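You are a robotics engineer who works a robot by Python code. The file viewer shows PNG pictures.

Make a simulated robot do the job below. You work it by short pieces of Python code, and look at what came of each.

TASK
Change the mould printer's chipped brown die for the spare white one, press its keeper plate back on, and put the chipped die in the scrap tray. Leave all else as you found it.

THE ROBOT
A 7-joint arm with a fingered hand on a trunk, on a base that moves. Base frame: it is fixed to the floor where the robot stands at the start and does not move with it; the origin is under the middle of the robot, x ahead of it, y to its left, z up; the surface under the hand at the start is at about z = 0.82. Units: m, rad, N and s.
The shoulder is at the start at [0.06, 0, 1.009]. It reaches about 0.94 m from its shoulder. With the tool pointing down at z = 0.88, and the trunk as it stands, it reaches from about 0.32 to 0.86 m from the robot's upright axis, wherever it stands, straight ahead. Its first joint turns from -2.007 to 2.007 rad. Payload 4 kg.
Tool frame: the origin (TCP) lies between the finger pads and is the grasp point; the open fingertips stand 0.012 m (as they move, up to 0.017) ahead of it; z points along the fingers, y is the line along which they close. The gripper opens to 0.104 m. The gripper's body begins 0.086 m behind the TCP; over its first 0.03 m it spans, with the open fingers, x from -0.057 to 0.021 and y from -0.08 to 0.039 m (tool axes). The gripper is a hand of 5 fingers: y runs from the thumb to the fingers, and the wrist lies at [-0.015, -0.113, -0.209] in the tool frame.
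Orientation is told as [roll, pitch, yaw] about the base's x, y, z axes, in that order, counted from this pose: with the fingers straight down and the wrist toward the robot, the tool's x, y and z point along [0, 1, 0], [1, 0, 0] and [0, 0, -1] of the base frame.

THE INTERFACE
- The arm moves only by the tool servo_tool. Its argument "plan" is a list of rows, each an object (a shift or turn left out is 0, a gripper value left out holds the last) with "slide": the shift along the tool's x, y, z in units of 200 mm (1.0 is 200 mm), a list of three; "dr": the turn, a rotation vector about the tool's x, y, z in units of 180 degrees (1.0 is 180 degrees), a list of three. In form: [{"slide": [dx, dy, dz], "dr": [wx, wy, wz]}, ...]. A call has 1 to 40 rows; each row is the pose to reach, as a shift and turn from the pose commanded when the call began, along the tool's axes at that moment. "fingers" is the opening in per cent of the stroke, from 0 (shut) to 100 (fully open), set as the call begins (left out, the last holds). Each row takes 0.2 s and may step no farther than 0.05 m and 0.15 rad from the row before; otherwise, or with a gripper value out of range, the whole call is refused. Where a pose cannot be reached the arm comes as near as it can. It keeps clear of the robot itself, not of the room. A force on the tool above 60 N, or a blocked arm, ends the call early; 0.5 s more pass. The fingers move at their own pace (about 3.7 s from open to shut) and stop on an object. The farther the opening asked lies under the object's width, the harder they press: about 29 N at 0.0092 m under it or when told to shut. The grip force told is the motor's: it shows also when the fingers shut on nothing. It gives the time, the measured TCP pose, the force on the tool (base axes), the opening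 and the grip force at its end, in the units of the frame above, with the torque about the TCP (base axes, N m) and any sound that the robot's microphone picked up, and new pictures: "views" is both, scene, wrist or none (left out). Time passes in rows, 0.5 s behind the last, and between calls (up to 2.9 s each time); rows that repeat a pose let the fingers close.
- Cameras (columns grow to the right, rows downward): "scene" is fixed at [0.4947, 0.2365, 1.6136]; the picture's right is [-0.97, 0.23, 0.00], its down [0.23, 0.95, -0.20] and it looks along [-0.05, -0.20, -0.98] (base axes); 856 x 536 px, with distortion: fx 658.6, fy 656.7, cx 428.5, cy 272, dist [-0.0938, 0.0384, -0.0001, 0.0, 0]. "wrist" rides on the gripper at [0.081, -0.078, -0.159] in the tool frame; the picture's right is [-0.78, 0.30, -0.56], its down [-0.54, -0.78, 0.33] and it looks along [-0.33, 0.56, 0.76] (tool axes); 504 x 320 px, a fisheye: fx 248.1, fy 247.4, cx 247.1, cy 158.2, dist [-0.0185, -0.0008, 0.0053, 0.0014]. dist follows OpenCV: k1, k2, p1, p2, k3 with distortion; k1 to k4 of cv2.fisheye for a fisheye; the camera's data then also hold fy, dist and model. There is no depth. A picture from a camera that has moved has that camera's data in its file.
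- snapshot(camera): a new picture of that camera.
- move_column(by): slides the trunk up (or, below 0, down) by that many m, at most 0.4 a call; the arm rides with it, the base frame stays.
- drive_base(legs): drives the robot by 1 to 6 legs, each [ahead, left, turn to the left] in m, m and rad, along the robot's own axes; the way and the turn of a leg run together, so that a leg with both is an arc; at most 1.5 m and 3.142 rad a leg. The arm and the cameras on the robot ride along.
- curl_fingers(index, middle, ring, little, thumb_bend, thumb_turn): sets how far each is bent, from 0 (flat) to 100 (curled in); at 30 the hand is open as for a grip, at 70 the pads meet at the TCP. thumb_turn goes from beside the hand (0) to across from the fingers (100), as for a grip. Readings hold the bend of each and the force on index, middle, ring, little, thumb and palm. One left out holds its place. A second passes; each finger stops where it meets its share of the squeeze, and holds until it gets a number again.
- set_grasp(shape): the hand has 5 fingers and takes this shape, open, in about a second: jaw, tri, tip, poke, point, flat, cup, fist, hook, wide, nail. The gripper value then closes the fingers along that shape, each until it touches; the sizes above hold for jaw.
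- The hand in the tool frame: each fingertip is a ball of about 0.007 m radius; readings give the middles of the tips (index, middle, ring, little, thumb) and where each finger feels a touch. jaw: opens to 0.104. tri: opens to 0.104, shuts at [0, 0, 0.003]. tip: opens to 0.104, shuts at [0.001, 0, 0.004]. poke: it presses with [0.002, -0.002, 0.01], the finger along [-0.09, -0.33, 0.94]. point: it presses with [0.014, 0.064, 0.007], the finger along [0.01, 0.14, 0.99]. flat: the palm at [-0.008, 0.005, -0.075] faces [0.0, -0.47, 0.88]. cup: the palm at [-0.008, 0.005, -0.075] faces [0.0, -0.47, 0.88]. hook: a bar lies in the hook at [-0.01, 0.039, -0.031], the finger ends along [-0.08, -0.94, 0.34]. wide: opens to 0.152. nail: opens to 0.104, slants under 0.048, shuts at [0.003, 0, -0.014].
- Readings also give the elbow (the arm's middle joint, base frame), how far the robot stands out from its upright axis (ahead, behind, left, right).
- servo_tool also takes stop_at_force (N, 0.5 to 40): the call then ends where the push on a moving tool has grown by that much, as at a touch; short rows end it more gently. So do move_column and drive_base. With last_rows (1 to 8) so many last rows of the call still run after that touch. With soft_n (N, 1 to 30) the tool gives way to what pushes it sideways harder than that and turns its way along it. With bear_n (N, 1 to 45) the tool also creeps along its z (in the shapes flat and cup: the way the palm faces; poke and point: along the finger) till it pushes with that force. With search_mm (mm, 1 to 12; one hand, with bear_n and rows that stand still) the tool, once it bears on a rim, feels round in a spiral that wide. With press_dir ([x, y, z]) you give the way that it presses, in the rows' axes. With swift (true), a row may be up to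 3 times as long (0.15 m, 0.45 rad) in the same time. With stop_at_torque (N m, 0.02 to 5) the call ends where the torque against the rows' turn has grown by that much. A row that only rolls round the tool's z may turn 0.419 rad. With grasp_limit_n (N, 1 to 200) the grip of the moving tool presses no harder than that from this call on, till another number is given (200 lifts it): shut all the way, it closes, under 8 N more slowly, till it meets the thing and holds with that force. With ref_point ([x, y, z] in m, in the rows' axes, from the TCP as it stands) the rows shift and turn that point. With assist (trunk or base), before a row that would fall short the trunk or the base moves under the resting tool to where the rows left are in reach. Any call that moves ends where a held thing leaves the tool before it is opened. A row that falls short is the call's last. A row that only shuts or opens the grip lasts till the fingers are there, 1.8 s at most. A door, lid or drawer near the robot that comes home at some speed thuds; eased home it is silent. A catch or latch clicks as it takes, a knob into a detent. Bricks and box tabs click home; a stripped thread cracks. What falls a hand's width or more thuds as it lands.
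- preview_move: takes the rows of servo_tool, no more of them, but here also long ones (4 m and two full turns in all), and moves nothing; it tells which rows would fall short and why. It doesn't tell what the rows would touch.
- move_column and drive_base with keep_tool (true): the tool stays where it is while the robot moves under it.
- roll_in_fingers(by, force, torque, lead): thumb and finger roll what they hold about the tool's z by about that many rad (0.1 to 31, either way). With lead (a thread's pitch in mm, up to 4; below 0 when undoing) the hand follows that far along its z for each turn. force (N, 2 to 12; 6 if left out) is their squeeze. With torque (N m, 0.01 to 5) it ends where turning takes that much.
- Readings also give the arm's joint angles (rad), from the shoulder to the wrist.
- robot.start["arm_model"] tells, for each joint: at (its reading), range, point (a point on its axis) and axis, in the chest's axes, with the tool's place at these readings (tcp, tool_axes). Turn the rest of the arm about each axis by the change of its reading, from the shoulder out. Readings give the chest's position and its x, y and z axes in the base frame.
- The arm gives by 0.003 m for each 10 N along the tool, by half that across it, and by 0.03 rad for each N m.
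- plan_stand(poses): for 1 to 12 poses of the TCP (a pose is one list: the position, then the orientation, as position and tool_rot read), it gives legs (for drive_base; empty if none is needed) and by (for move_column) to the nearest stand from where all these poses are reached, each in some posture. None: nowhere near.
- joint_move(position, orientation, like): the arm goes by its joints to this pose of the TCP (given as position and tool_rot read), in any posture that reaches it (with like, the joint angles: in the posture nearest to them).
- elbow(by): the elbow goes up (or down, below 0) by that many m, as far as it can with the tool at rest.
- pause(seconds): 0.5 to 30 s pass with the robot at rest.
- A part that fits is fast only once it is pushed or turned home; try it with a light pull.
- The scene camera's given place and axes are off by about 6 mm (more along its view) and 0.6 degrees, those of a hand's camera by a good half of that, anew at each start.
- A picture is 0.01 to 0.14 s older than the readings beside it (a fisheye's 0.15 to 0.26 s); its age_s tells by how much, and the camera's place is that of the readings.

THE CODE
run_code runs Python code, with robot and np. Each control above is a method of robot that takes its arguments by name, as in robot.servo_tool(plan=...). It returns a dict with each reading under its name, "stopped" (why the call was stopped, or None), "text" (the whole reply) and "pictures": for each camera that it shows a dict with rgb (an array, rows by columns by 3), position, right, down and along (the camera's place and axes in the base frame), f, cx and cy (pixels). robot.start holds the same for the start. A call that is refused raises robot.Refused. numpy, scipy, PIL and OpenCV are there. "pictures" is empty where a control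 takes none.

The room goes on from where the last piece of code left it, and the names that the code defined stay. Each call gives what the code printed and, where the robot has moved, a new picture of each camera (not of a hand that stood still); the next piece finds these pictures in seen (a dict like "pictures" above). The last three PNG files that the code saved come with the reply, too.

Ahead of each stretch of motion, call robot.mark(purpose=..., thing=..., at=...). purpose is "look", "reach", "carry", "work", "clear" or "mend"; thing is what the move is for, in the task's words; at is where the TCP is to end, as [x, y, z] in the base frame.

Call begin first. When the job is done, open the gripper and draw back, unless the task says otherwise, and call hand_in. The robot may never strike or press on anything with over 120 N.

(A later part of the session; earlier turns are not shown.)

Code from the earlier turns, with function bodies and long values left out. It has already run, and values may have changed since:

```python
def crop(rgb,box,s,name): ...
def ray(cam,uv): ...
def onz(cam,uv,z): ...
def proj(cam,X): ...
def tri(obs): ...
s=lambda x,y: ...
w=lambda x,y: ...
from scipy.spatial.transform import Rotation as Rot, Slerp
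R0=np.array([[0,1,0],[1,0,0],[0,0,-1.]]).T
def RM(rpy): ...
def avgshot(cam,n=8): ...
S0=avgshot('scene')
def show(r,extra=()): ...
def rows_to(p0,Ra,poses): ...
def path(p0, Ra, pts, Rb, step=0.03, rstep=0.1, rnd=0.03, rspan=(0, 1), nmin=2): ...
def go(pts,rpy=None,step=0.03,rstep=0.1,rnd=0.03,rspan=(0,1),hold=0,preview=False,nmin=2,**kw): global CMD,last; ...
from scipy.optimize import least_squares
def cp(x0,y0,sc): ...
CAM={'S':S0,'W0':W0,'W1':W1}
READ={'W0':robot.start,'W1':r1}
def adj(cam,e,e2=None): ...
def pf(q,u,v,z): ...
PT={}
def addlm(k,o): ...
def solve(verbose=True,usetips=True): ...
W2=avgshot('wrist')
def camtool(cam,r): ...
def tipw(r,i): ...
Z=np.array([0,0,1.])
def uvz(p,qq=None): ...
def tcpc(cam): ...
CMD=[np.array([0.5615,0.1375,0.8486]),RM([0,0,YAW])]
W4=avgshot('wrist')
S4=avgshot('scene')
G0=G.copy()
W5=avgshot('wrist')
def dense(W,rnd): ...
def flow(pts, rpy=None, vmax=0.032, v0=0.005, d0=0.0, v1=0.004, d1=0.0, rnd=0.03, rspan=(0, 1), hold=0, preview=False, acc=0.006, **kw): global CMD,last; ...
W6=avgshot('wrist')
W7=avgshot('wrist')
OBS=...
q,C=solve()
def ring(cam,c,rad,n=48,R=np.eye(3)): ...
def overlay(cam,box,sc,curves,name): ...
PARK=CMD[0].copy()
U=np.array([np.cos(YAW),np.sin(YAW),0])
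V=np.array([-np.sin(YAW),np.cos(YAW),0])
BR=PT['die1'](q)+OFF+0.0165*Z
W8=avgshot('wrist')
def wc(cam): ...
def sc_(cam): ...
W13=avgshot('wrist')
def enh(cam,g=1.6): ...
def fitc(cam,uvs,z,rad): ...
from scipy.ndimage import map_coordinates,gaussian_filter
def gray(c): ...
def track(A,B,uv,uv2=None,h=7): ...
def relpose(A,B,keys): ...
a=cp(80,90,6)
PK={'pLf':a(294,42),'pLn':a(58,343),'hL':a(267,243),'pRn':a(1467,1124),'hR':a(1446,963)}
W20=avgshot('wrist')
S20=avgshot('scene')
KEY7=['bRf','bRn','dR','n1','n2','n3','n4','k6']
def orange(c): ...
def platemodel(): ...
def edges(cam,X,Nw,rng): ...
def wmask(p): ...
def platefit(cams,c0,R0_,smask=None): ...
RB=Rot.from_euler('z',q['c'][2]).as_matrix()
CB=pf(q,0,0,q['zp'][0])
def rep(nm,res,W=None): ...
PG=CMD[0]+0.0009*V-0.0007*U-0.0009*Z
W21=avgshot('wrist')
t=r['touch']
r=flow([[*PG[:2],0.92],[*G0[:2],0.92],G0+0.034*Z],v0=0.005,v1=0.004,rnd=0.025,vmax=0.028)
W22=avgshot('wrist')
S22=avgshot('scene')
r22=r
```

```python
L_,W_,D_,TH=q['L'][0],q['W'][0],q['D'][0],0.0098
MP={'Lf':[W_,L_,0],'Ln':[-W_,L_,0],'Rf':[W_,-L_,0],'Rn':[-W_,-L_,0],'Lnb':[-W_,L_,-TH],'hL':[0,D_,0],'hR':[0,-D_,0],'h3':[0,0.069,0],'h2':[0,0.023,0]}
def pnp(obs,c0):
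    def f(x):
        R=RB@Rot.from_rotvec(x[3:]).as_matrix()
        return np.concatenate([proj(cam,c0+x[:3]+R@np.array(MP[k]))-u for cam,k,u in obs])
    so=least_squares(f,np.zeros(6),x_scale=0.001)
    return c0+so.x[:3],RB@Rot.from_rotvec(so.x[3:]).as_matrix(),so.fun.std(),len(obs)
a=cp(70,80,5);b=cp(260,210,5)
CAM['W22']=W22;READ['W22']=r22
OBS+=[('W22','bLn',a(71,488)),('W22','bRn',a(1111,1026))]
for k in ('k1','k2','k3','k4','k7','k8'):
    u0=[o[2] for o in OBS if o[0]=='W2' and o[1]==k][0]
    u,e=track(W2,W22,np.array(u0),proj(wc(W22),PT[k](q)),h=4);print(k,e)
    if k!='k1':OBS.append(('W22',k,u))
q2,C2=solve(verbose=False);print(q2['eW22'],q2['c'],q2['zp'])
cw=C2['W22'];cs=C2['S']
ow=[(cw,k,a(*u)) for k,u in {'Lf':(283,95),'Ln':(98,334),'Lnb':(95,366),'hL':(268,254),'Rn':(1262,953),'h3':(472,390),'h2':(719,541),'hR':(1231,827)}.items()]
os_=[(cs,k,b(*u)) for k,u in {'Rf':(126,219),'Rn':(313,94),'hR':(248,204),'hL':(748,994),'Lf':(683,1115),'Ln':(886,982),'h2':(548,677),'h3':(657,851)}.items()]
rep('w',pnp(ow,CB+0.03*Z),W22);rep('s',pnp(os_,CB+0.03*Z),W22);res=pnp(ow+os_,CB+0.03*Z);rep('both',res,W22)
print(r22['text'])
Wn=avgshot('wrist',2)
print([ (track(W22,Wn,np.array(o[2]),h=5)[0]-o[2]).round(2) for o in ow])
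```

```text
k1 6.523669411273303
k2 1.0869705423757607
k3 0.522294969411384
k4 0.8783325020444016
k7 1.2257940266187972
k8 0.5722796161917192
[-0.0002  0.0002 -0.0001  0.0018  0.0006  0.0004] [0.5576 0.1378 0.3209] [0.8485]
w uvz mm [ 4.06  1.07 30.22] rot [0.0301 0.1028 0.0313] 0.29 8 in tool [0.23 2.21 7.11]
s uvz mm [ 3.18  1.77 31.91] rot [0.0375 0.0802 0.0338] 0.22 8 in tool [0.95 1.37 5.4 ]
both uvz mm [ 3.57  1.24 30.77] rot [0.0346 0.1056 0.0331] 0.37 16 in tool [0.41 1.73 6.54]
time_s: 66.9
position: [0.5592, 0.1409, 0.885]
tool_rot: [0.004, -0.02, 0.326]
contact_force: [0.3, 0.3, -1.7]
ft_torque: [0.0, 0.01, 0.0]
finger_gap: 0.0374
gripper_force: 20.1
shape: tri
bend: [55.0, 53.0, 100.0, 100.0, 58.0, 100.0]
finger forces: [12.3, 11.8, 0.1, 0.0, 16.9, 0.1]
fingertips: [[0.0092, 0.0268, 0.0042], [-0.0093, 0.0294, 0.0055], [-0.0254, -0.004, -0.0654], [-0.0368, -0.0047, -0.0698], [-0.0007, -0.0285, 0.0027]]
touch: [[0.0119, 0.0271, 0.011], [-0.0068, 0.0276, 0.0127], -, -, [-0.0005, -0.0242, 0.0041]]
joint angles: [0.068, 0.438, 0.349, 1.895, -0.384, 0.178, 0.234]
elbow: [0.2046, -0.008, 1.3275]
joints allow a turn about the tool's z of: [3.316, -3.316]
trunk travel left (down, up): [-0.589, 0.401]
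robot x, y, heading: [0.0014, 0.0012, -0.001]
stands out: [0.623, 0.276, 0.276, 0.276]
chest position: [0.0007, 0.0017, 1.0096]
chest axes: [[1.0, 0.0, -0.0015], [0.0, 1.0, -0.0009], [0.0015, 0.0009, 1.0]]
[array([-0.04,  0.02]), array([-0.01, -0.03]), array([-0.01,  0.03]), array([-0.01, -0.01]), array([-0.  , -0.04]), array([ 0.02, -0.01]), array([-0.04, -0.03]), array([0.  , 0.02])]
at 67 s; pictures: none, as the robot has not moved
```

```python
def corr(c,R,ct,Rt=None):
    Rt=RB if Rt is None else Rt
    dR=Rt@R.T;return ct+dR@(CMD[0]-c),dR@CMD[1]
c_,R_=res[0],res[1]
p1,R1=corr(c_,R_,CB+0.031*Z+0.0002*V)
print(p1,Rot.from_matrix(R1@R0.T).as_euler('xyz'))
poses=[]
Ra=CMD[1];rv=Rot.from_matrix(Ra.T@R1).as_rotvec()
for f_,dz in ((.15,0),(.45,0),(.75,.0005),(.95,.002),(1,.004),(1,.006),(1,.0075)):
    poses.append((CMD[0]+(p1-CMD[0])*f_-dz*Z,Ra@Rot.from_rotvec(rv*f_).as_matrix()))
print(robot.preview_move(plan=rows_to(*CMD,poses+[(p1-0.032*Z,R1)]))['text'])
robot.mark(purpose='carry',thing='keeper plate',at=(p1-0.031*Z).tolist())
r=robot.servo_tool(plan=rows_to(*CMD,poses),stop_at_force=5);print(r['text'])
CMD=[poses[-1][0],R1]
W23=avgshot('wrist');S23=avgshot('scene');r23=r;print(CMD[0],tcpc(W23))
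rep('W',platefit([wc(W23)],CB+0.023*Z,RB),W23);rep('S',platefit([sc_(S23)],CB+0.024*Z,RB))
crop(W23['rgb'],(70,80,340,300),5,'c.png')
crop(S23['rgb'],(260,210,460,450),5,'a.png')
```

```text
[0.5548 0.1372 0.8858] [-0.0338 -0.1279  0.2974]
every row is in reach
fingertips at the last pose, as now bent (base frame): [[0.577, 0.153, 0.854], [0.585, 0.136, 0.853], [0.55, 0.111, 0.919], [0.551, 0.099, 0.924], [0.529, 0.127, 0.848]]
time_s: 69.4
position: [0.5557, 0.1367, 0.8782]
tool_rot: [-0.035, -0.125, 0.297]
contact_force: [-0.9, 0.1, -0.6]
ft_torque: [0.0, -0.01, 0.02]
finger_gap: 0.0374
gripper_force: 20.0
shape: tri
bend: [55.0, 53.0, 100.0, 100.0, 58.0, 100.0]
finger forces: [12.4, 12.1, 0.0, 0.0, 16.9, 0.0]
fingertips: [[0.0092, 0.0268, 0.0042], [-0.0093, 0.0294, 0.0055], [-0.0254, -0.004, -0.0654], [-0.0368, -0.0047, -0.0698], [-0.0007, -0.0285, 0.0027]]
touch: [[0.0119, 0.0275, 0.0109], [-0.0081, 0.028, 0.0119], -, -, [-0.0016, -0.0244, 0.0041]]
joint angles: [-0.244, 0.403, -0.007, 1.998, -0.417, -0.037, 0.356]
elbow: [0.1936, 0.0344, 1.3302]
joints allow a turn about the tool's z of: [3.491, 0.0]
trunk travel left (down, up): [-0.589, 0.401]
robot x, y, heading: [0.0014, 0.0012, -0.001]
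stands out: [0.616, 0.276, 0.276, 0.276]
chest position: [0.0005, 0.0019, 1.0095]
chest axes: [[1.0, 0.0, -0.0013], [0.0, 1.0, -0.001], [0.0013, 0.001, 1.0]]
[0.5548 0.1372 0.8783] (array([0.5553, 0.1371, 0.8776]), array([-0.0344, -0.125 ,  0.2962]))
W uvz mm [-1.47 -0.15 22.93] rot [-0.0338 -0.0916 -0.0187] 0.15 [67] in tool [0.15 0.03 6.24]
S uvz mm [-0.15 -0.71 24.74] rot [-0.0119  0.0014  0.0012] 0.06 [112]
at 69 s; pictures: scene, wrist, c.png, a.png
```

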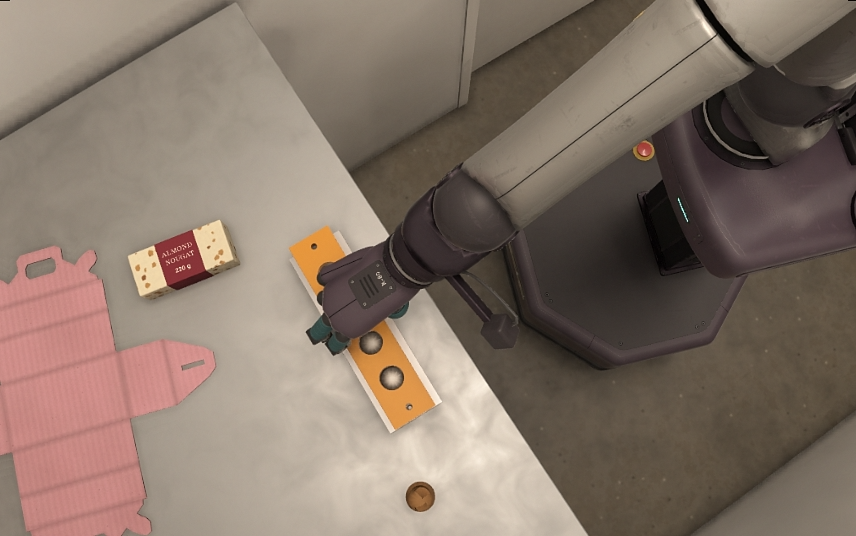

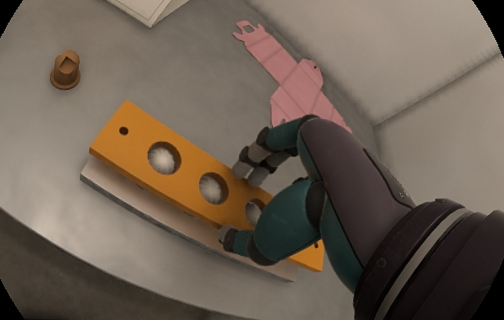

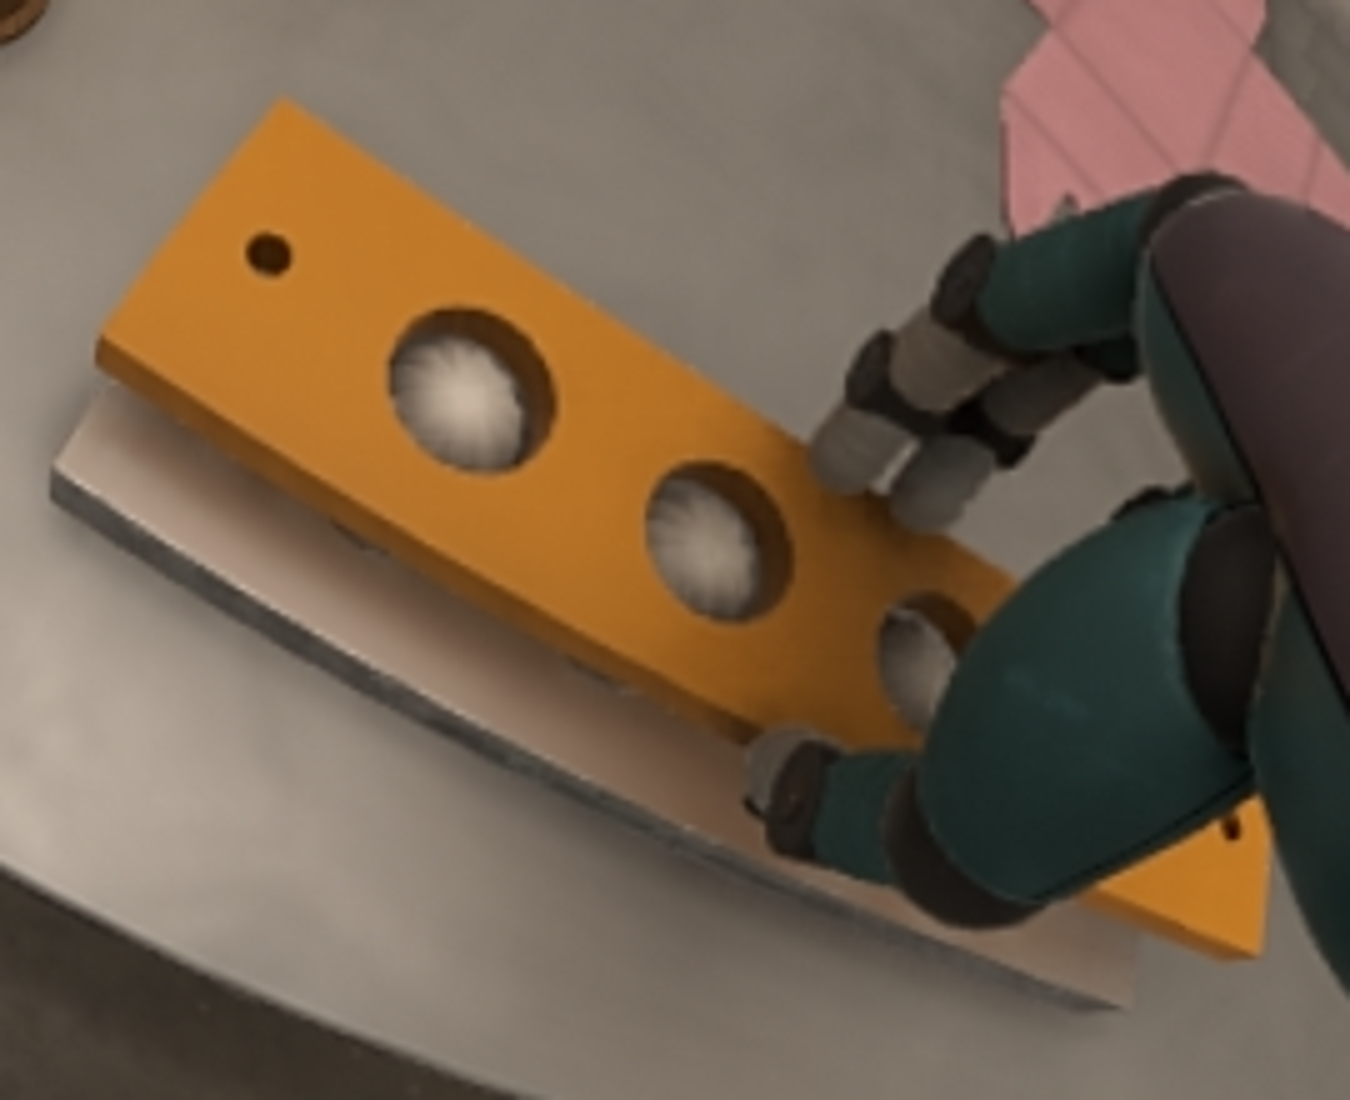

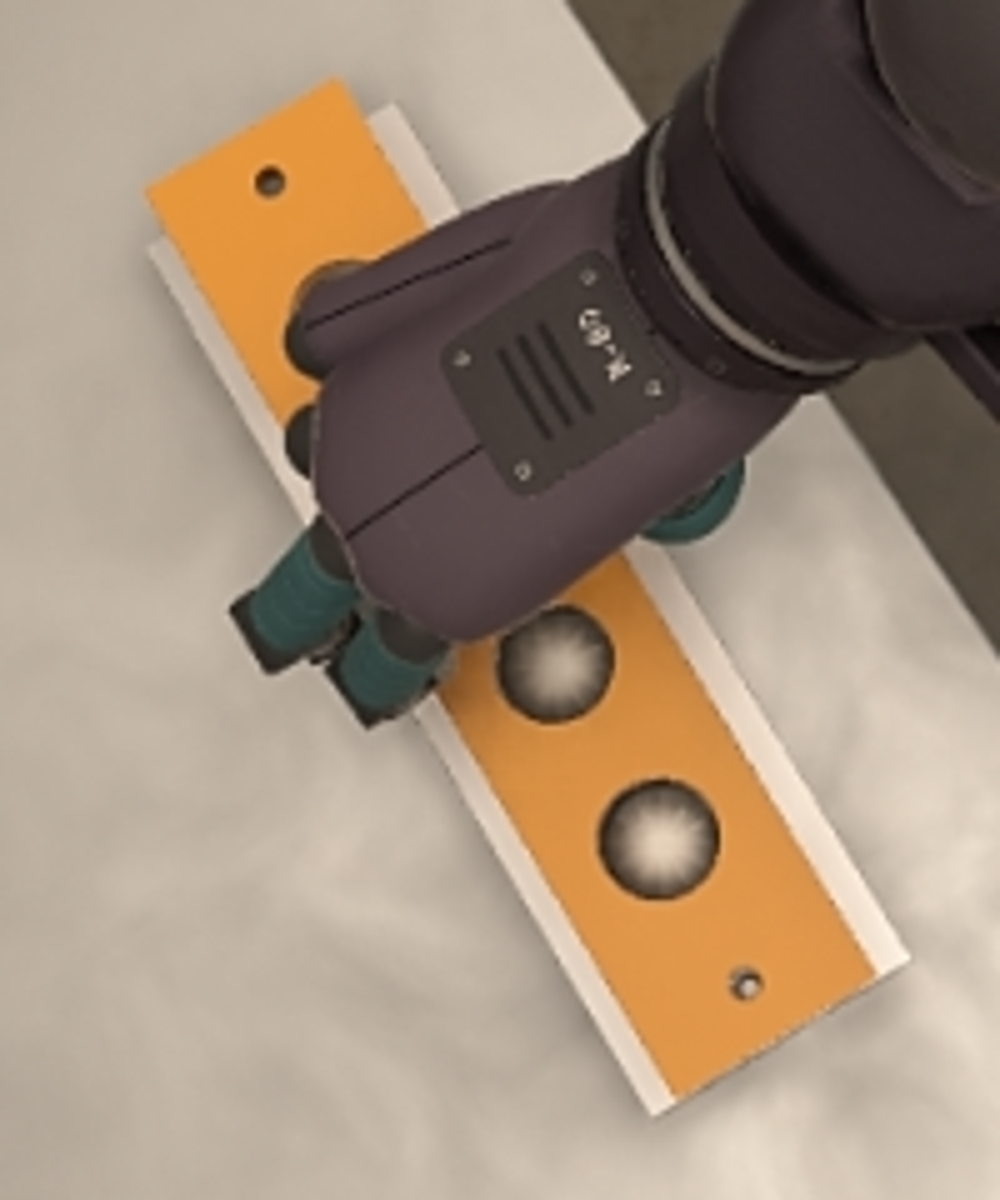

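```python
a=cp(70,80,5);b=cp(260,210,5)
CAM['W23']=W23;READ['W23']=r23
OBS+=[('W23','bLn',a(50,464)),('W23','bRn',a(1133,1004))]
for k in ('k2','k3','k4','k7','k8'):
    u0=[o[2] for o in OBS if o[0]=='W2' and o[1]==k][0]
    u,e=track(W2,W23,np.array(u0),proj(wc(W23),PT[k](q)),h=4);OBS.append(('W23',k,u))
q2,C2=solve(verbose=False);print(q2['eW23'],q2['c'],q2['zp'])
cw=C2['W23'];cs=C2['S']
ow3=[(cw,k,track(W22,W23,np.array(u),h=4)[0] if k in('hL','hR') else u) for _,k,u in ow]
os3=[(cs,k,b(*u)) for k,u in {'Rf':(143,189),'Rn':(336,73),'hR':(270,181),'hL':(746,983),'Lf':(675,1100),'Ln':(876,974),'h2':(555,663),'h3':(659,838)}.items()]
rep('w',pnp(ow3,CB+0.023*Z),W23);res3=pnp(ow3+os3,CB+0.023*Z);rep('both',res3,W23)
for _,k,u in os3: print(k,((uvz(onz(cs,u,res3[0][2]),q2)-MP[k])[:2]*1000).round(1))
```

```text
[-0.0007 -0.0003 -0.0004  0.0013  0.0002  0.0001] [0.5576 0.138  0.32  ] [0.8487]
w uvz mm [-0.12 -0.39 22.43] rot [-0.0095 -0.0001 -0.0007] 0.3 8 in tool [-0.03  1.31  6.91]
both uvz mm [-0.07 -0.71 22.61] rot [-0.0099  0.0003 -0.    ] 0.33 16 in tool [-0.36  1.38  6.75]
Rf [ 0.2 -2.1]
Rn [-0.1 -2.9]
hR [-0.1 -1.9]
hL [-0.5 -1.1]
Lf [-0.  -0.9]
Ln [-0.2 -1.5]
h2 [-0.3 -0.8]
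h3 [-0.4 -1.4]
at 69 s; pictures: none, as the robot has not moved
```

```python
p1,R1=corr(res3[0],res3[1],CB+0.0205*Z+0.0004*V+0.0001*U)
robot.mark(purpose='carry',thing='keeper plate',at=(p1-0.0205*Z).tolist())
r=flow([p1,p1-0.0215*Z],R1,vmax=0.002,v0=0.0015,v1=0.0015,rnd=0.001,rspan=(0,0.15),stop_at_force=4);print(r['text'])
W24=avgshot('wrist');S24=avgshot('scene');r24=r;print(CMD[0],tcpc(W24))
h=0.0226+tcpc(W24)[0][2]-tcpc(W23)[0][2];print(h)
rep('S',platefit([sc_(S24)],CB+h*Z,RB))
crop(W24['rgb'],(70,80,340,300),5,'c.png')
crop(S24['rgb'],(260,210,460,450),5,'a.png')
```

```text
time_s: 72.1
position: [0.5547, 0.1372, 0.8564]
tool_rot: [-0.028, -0.133, 0.296]
contact_force: [-1.5, -0.2, 1.2]
ft_torque: [0.03, -0.03, -0.03]
finger_gap: 0.0374
gripper_force: 20.2
shape: tri
bend: [55.0, 53.0, 100.0, 100.0, 58.0, 100.0]
finger forces: [12.7, 12.0, 0.0, 0.1, 17.5, 0.0]
fingertips: [[0.0092, 0.0268, 0.0042], [-0.0088, 0.029, 0.0053], [-0.0254, -0.004, -0.0654], [-0.0368, -0.0047, -0.0698], [-0.0007, -0.0285, 0.0027]]
touch: [[0.0125, 0.027, 0.0104], [-0.0063, 0.0285, 0.0112], -, -, [-0.0015, -0.025, 0.0042]]
joint angles: [-0.291, 0.457, -0.065, 2.009, -0.393, -0.11, 0.347]
elbow: [0.2098, 0.042, 1.3231]
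joints allow a turn about the tool's z of: [3.491, -0.175]
trunk travel left (down, up): [-0.589, 0.401]
robot x, y, heading: [0.0014, 0.0012, -0.001]
stands out: [0.616, 0.276, 0.276, 0.276]
chest position: [0.0003, 0.0019, 1.0096]
chest axes: [[1.0, 0.0, -0.0011], [0.0, 1.0, -0.001], [0.0011, 0.001, 1.0]]
[0.5546 0.1383 0.8547] (array([0.5534, 0.1372, 0.8566]), array([-0.0267, -0.1318,  0.2954]))
0.0016328720149714204
S uvz mm [0.31 0.1  3.4 ] rot [-0.0025  0.0075  0.0025] 0.06 [112]
at 72 s; pictures: scene, wrist, c.png, a.png
```

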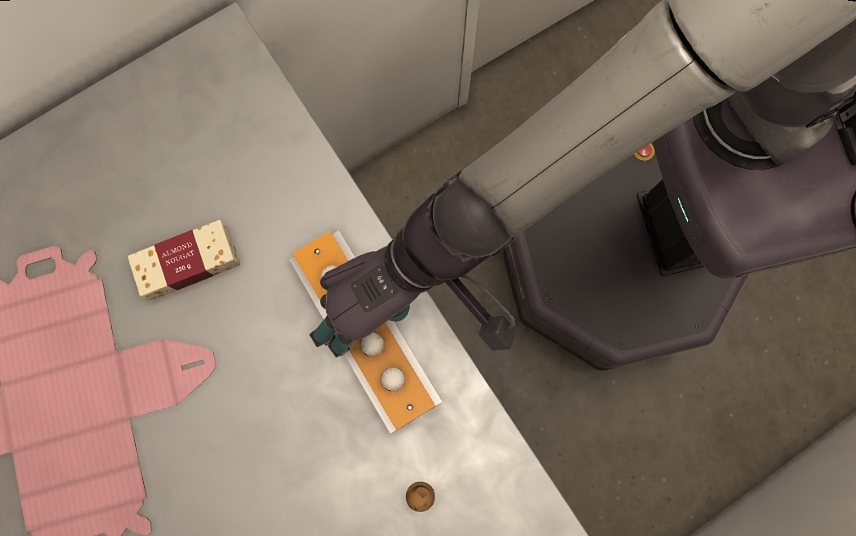

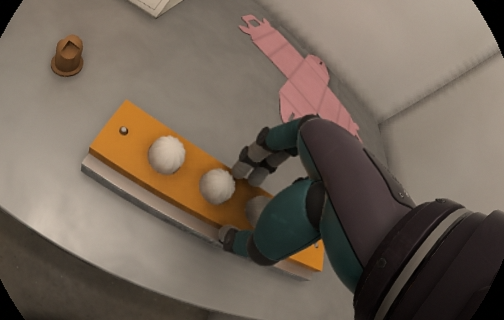

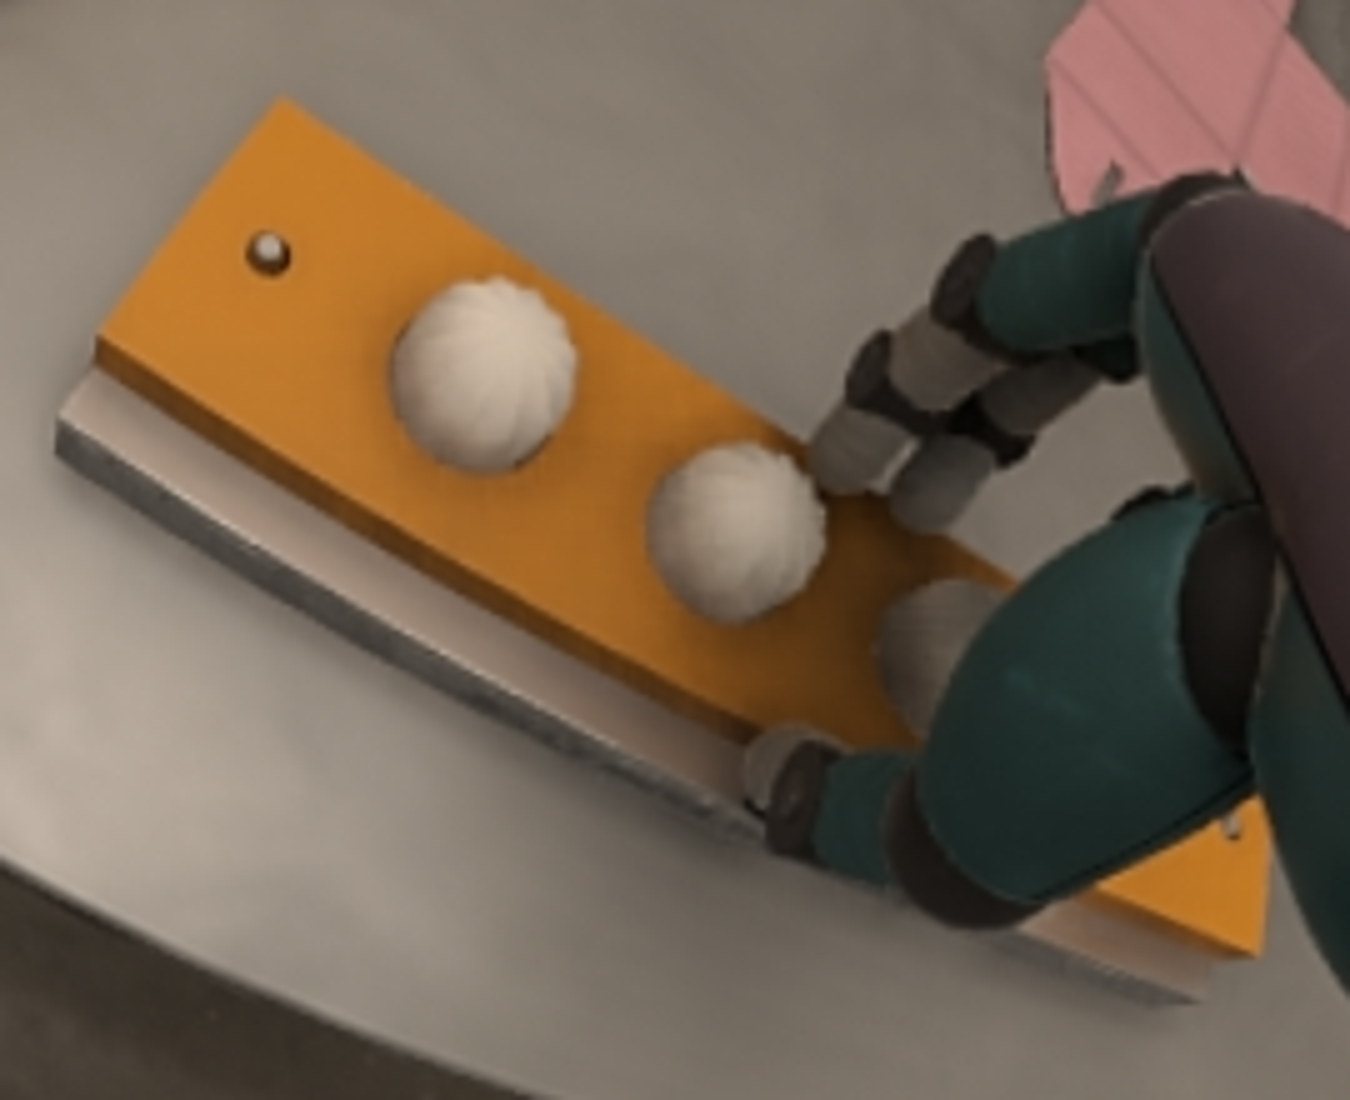

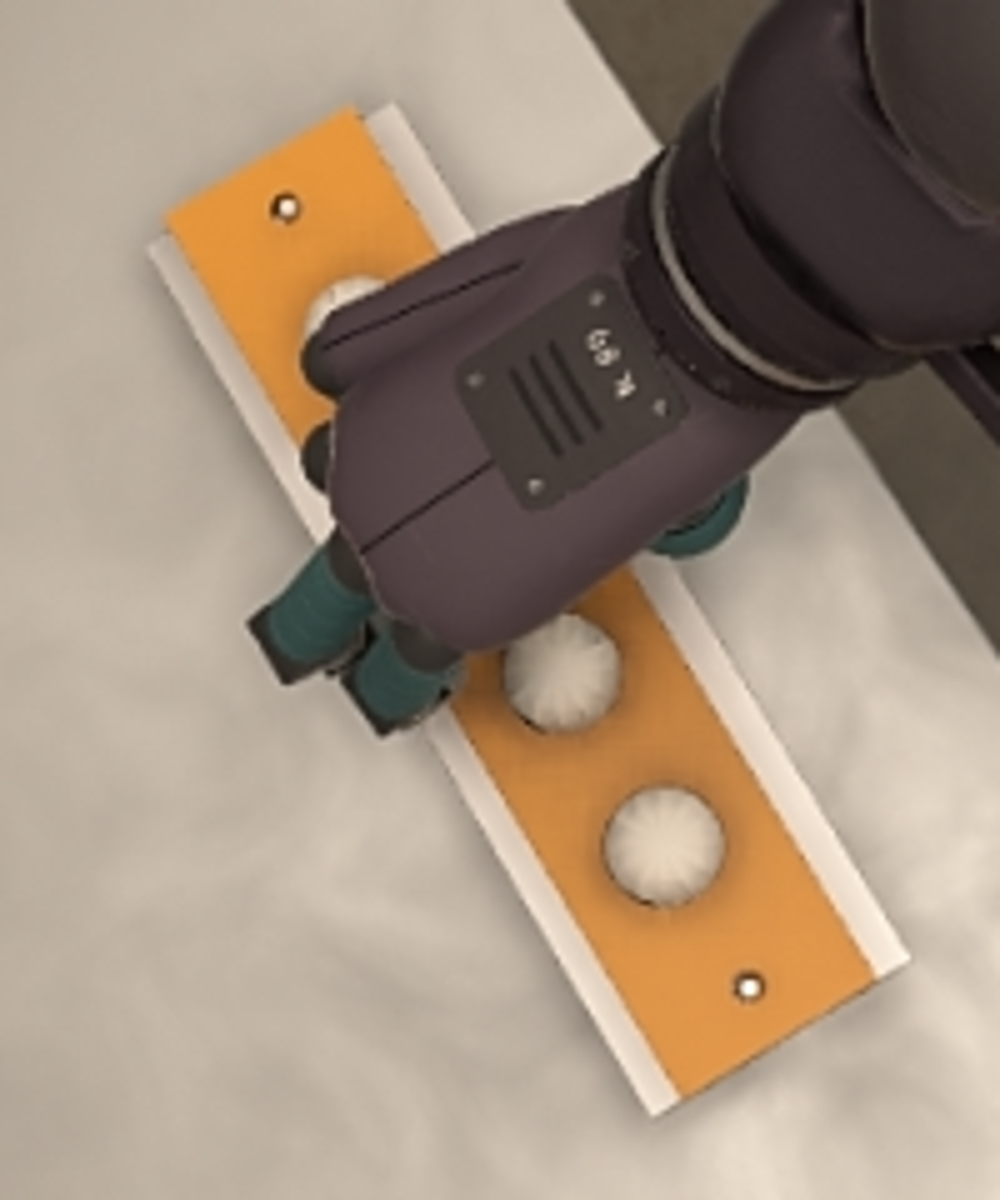

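```python
robot.mark(purpose='work',thing='keeper plate',at=(CMD[0]-0.003*Z).tolist())
r=flow(CMD[0]-0.008*Z,vmax=0.0012,v0=0.0012,v1=0.0012,stop_at_force=18);print(r['text'])
W25=avgshot('wrist');S25=avgshot('scene');r25=r;print(CMD[0],tcpc(W25))
rep('S',platefit([sc_(S25)],CB,RB))
crop(W25['rgb'],(70,80,340,300),5,'c.png')
crop(S25['rgb'],(260,210,460,450),5,'a.png')
```

```text
time_s: 74.2
position: [0.5549, 0.1378, 0.8542]
tool_rot: [-0.022, -0.14, 0.299]
contact_force: [-3.8, -0.6, 15.7]
ft_torque: [0.12, -0.17, 0.04]
finger_gap: 0.0386
gripper_force: 22.3
shape: tri
bend: [55.0, 53.0, 100.0, 100.0, 58.0, 100.0]
finger forces: [16.9, 13.6, 0.0, 0.0, 22.1, 0.0]
fingertips: [[0.0092, 0.0268, 0.0042], [-0.0082, 0.0282, 0.0039], [-0.0254, -0.004, -0.0654], [-0.0368, -0.0047, -0.0698], [-0.0015, -0.0288, 0.0032]]
touch: [[0.011, 0.026, 0.0106], [-0.0083, 0.027, 0.0118], -, -, [-0.0008, -0.0242, 0.0035]]
joint angles: [-0.284, 0.466, -0.061, 2.012, -0.393, -0.131, 0.347]
elbow: [0.208, 0.0434, 1.3228]
joints allow a turn about the tool's z of: [3.491, -0.175]
trunk travel left (down, up): [-0.589, 0.401]
robot x, y, heading: [0.0014, 0.0012, -0.001]
stands out: [0.616, 0.276, 0.276, 0.276]
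chest position: [0.0002, 0.0011, 1.0098]
chest axes: [[1.0, -0.0001, 0.0002], [0.0001, 1.0, -0.0006], [-0.0002, 0.0006, 1.0]]
heard: snap
[0.5546 0.1383 0.8467] (array([0.5545, 0.1394, 0.855 ]), array([-0.0211, -0.1397,  0.2971]))
S uvz mm [-0.07  0.6   2.18] rot [-0.0044 -0.0097  0.0017] 0.06 [112]
at 74 s; pictures: scene, wrist, c.png, a.png
```

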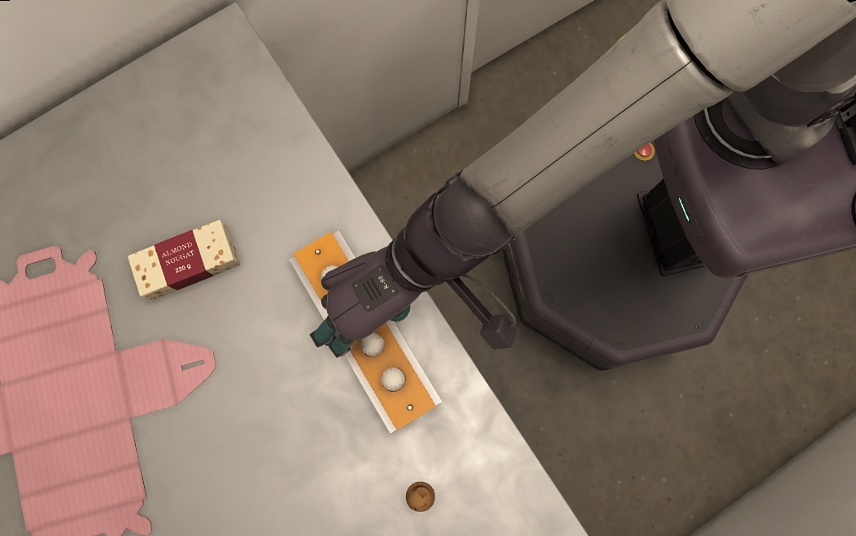

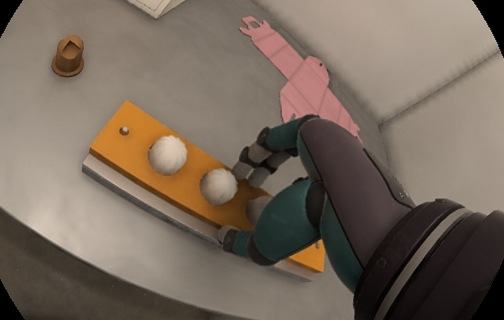

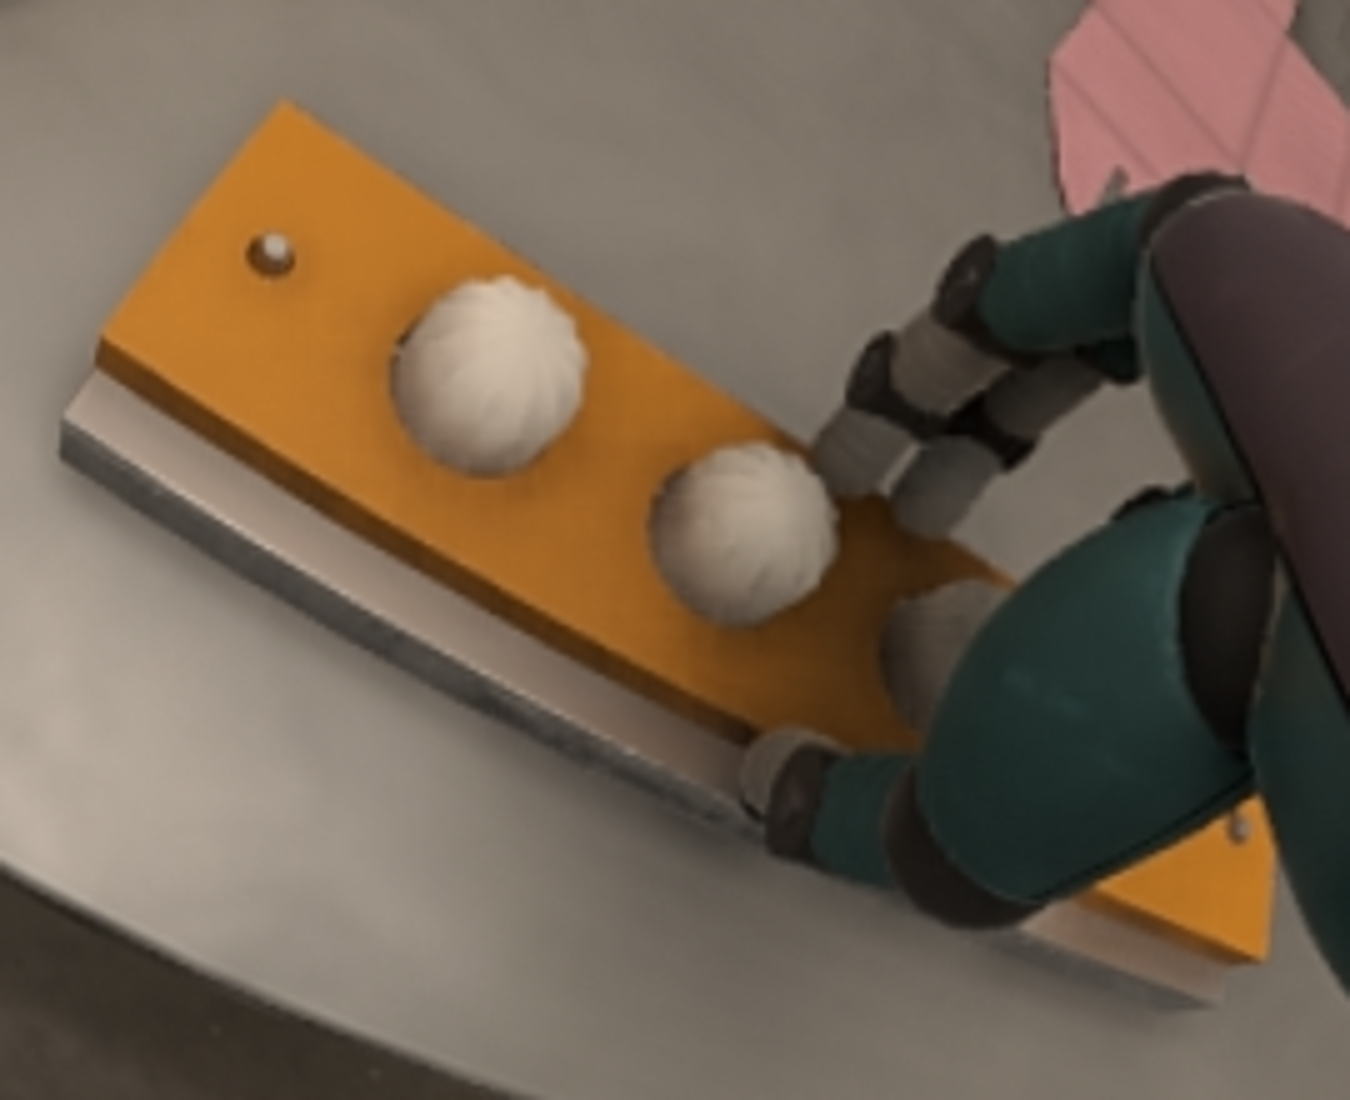

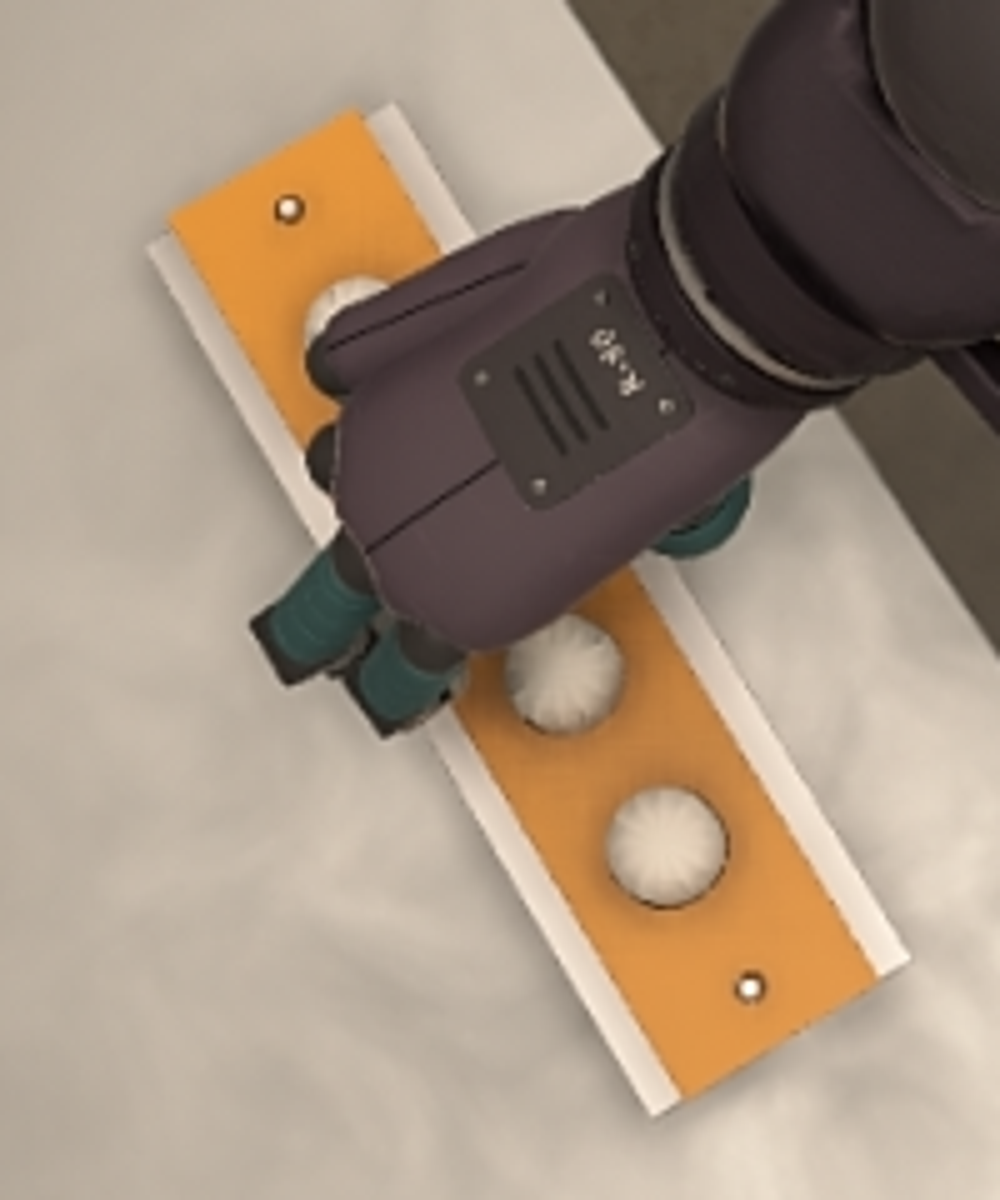

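```python
p=CMD[0].copy();p[2]=0.8555
robot.mark(purpose='work',thing='keeper plate',at=p.tolist())
r=flow(p,vmax=0.002,v0=0.002,v1=0.001,hold=3);print(r['text'])
W26=avgshot('wrist');S26=avgshot('scene');r26=r;print(CMD[0],tcpc(W26))
rep('S',platefit([sc_(S26)],CB,RB))
for k in ('pRf','pRn','pLf','pLn','dL','dR','bRf','bLn'):
    u=proj(sc_(S0),PT[k](q));print(k,[(track(S4,B,u,h=4)[0]-u).round(2) for B in (S24,S25,S26)])
crop(W26['rgb'],(70,80,340,300),5,'c.png')
```

```text
time_s: 76.0
position: [0.5544, 0.1385, 0.8563]
tool_rot: [-0.025, -0.122, 0.297]
contact_force: [1.3, 0.8, -1.8]
mean force: [0.39, 0.38, -1.41]
ft_torque: [-0.03, 0.02, 0.07]
finger_gap: 0.0375
gripper_force: 20.6
shape: tri
bend: [55.0, 52.0, 100.0, 100.0, 58.0, 100.0]
finger forces: [12.2, 12.1, 0.0, 0.0, 16.7, 0.0]
fingertips: [[0.0083, 0.0279, 0.0037], [-0.0089, 0.029, 0.0045], [-0.0254, -0.004, -0.0654], [-0.0368, -0.0047, -0.0698], [-0.001, -0.0278, 0.0019]]
touch: [[0.012, 0.0268, 0.011], [-0.0082, 0.0279, 0.0121], -, -, [-0.0008, -0.0227, 0.0037]]
joint angles: [-0.271, 0.456, -0.042, 2.009, -0.4, -0.101, 0.349]
elbow: [0.2103, 0.042, 1.3224]
joints allow a turn about the tool's z of: [3.491, -0.175]
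trunk travel left (down, up): [-0.589, 0.401]
robot x, y, heading: [0.0015, 0.0012, -0.001]
stands out: [0.616, 0.276, 0.276, 0.276]
chest position: [0.001, 0.0018, 1.009]
chest axes: [[1.0, -0.0001, -0.0015], [0.0001, 1.0, -0.0011], [0.0015, 0.0011, 1.0]]
[0.5546 0.1383 0.8555] (array([0.5532, 0.1376, 0.8552]), array([-0.0233, -0.1229,  0.2949]))
S uvz mm [-0.06  0.61  2.08] rot [-0.0049 -0.0085  0.0018] 0.06 [112] 
pRf [array([-0.84,  0.44]), array([-0.29,  0.25]), array([-0.3,  0.3])]
pRn [array([-0.36,  0.28]), array([-0.3 ,  0.15]), array([-0.28,  0.13])]
pLf [array([-0.07,  0.04]), array([ 0.17, -0.11]), array([ 0.19, -0.07])]
pLn [array([-0.09,  0.09]), array([ 0.2 , -0.02]), array([ 0.22, -0.04])]
dL [array([0.07, 0.05]), array([0.04, 0.01]), array([0.04, 0.01])]
dR [array([-0.  ,  0.06]), array([ 0.03, -0.01]), array([ 0.02, -0.02])]
bRf [array([0.13, 0.12]), array([0.05, 0.03]), array([0.05, 0.04])]
bLn [array([0.03, 0.04]), array([0.03, 0.02]), array([0.01, 0.02])]
at 76 s; pictures: scene, wrist, c.png
```

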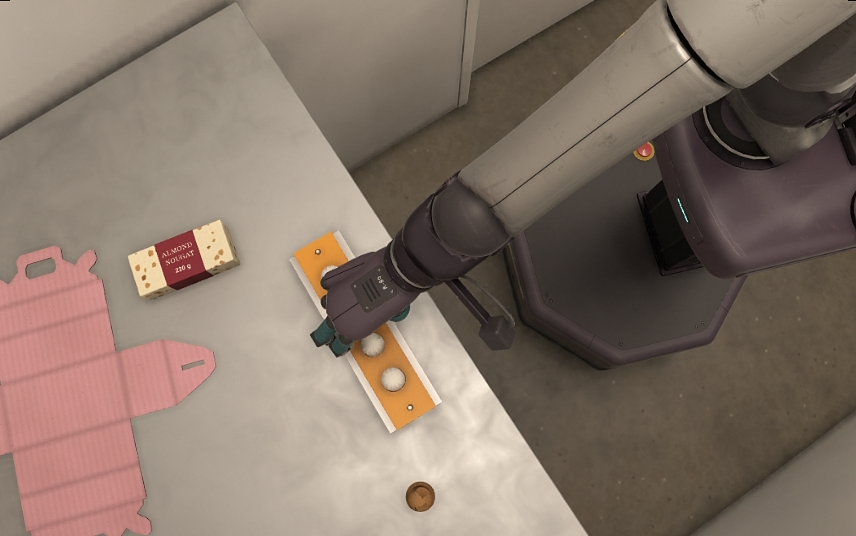

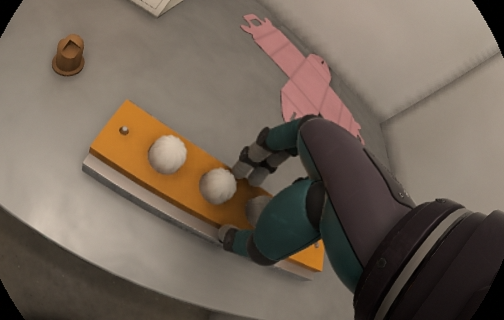

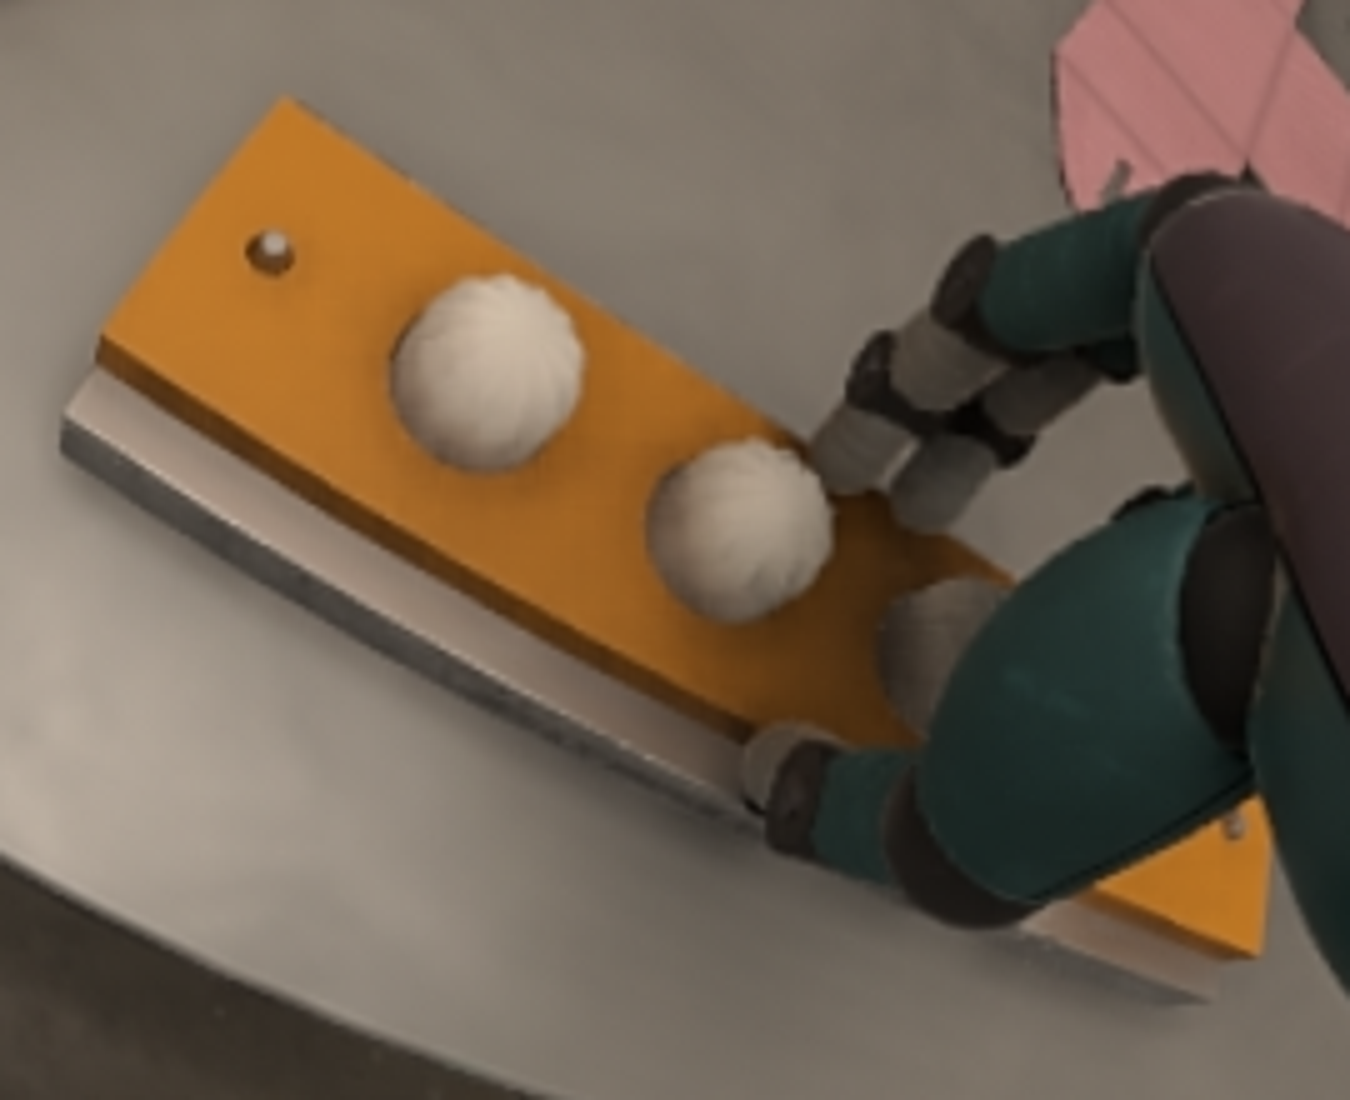

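```python
p=CMD[0]+0.0012*Z
robot.mark(purpose='work',thing='keeper plate',at=p.tolist())
r=flow(p,vmax=0.001,v0=0.001,v1=0.001,hold=3);show(r,('mean force','heard','touch'))
W27=avgshot('wrist');S27=avgshot('scene');r27=r
for k in ('pRf','pRn','pLf','pLn','dL','dR','bRf','bLn'):
    u=proj(sc_(S0),PT[k](q));print(k,[(track(S25,B,u,h=4)[0]-u).round(2) for B in (S26,S27)])
a=cp(70,80,5)
for k,u in {'Lf':(283,97),'Ln':(100,340),'Rn':(1260,953),'dL':(272,248),'bLn':(62,425),'bRn':(1205,995)}.items():
    u=np.array(a(*u));print(k,(track(W26,W27,u,h=5)[0]-u).round(2))
# tray and chipped die, from pictures already taken
crop(W13['rgb'],(0,0,130,140),8,'c.png')
crop(S27['rgb'],(395,470,445,520),12,'a.png')
```

```text
stopped None | time_s 77.1 | position [0.5544, 0.1385, 0.8563] | tool_rot [-0.025, -0.121, 0.299] | contact_force [-0.5, 1.9, -3.4] | ft_torque [-0.02, 0.05, 0.02] | finger_gap 0.0376 | gripper_force 20.7 | finger forces [12.2, 11.4, 0.0, 0.0, 16.4, 0.0] | mean force [-0.2, 2.2, -3.82] | heard None | touch [[0.0118, 0.0261, 0.0111], [-0.0082, 0.0281, 0.0121], None, None, [0.0001, -0.0238, 0.0035]] | 
pRf [array([0.02, 0.05]), array([0.05, 0.07])]
pRn [array([ 0.01, -0.06]), array([ 0.01, -0.04])]
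pLf [array([-0.02,  0.05]), array([-0.02,  0.05])]
pLn [array([0.02, 0.01]), array([0.01, 0.02])]
dL [array([0.  , 0.02]), array([-0.  ,  0.02])]
dR [array([ 0.  , -0.03]), array([ 0.  , -0.03])]
bRf [array([-0.02,  0.01]), array([-0.03, -0.  ])]
bLn [array([-0.  ,  0.01]), array([-0.01,  0.02])]
Lf [ 0.37 -0.07]
Ln [0.35 0.11]
Rn [0.   0.02]
dL [0.31 0.12]
bLn [ 0.27 -0.15]
bRn [0.13 0.03]
at 77 s; pictures: scene, wrist, c.png, a.png
```

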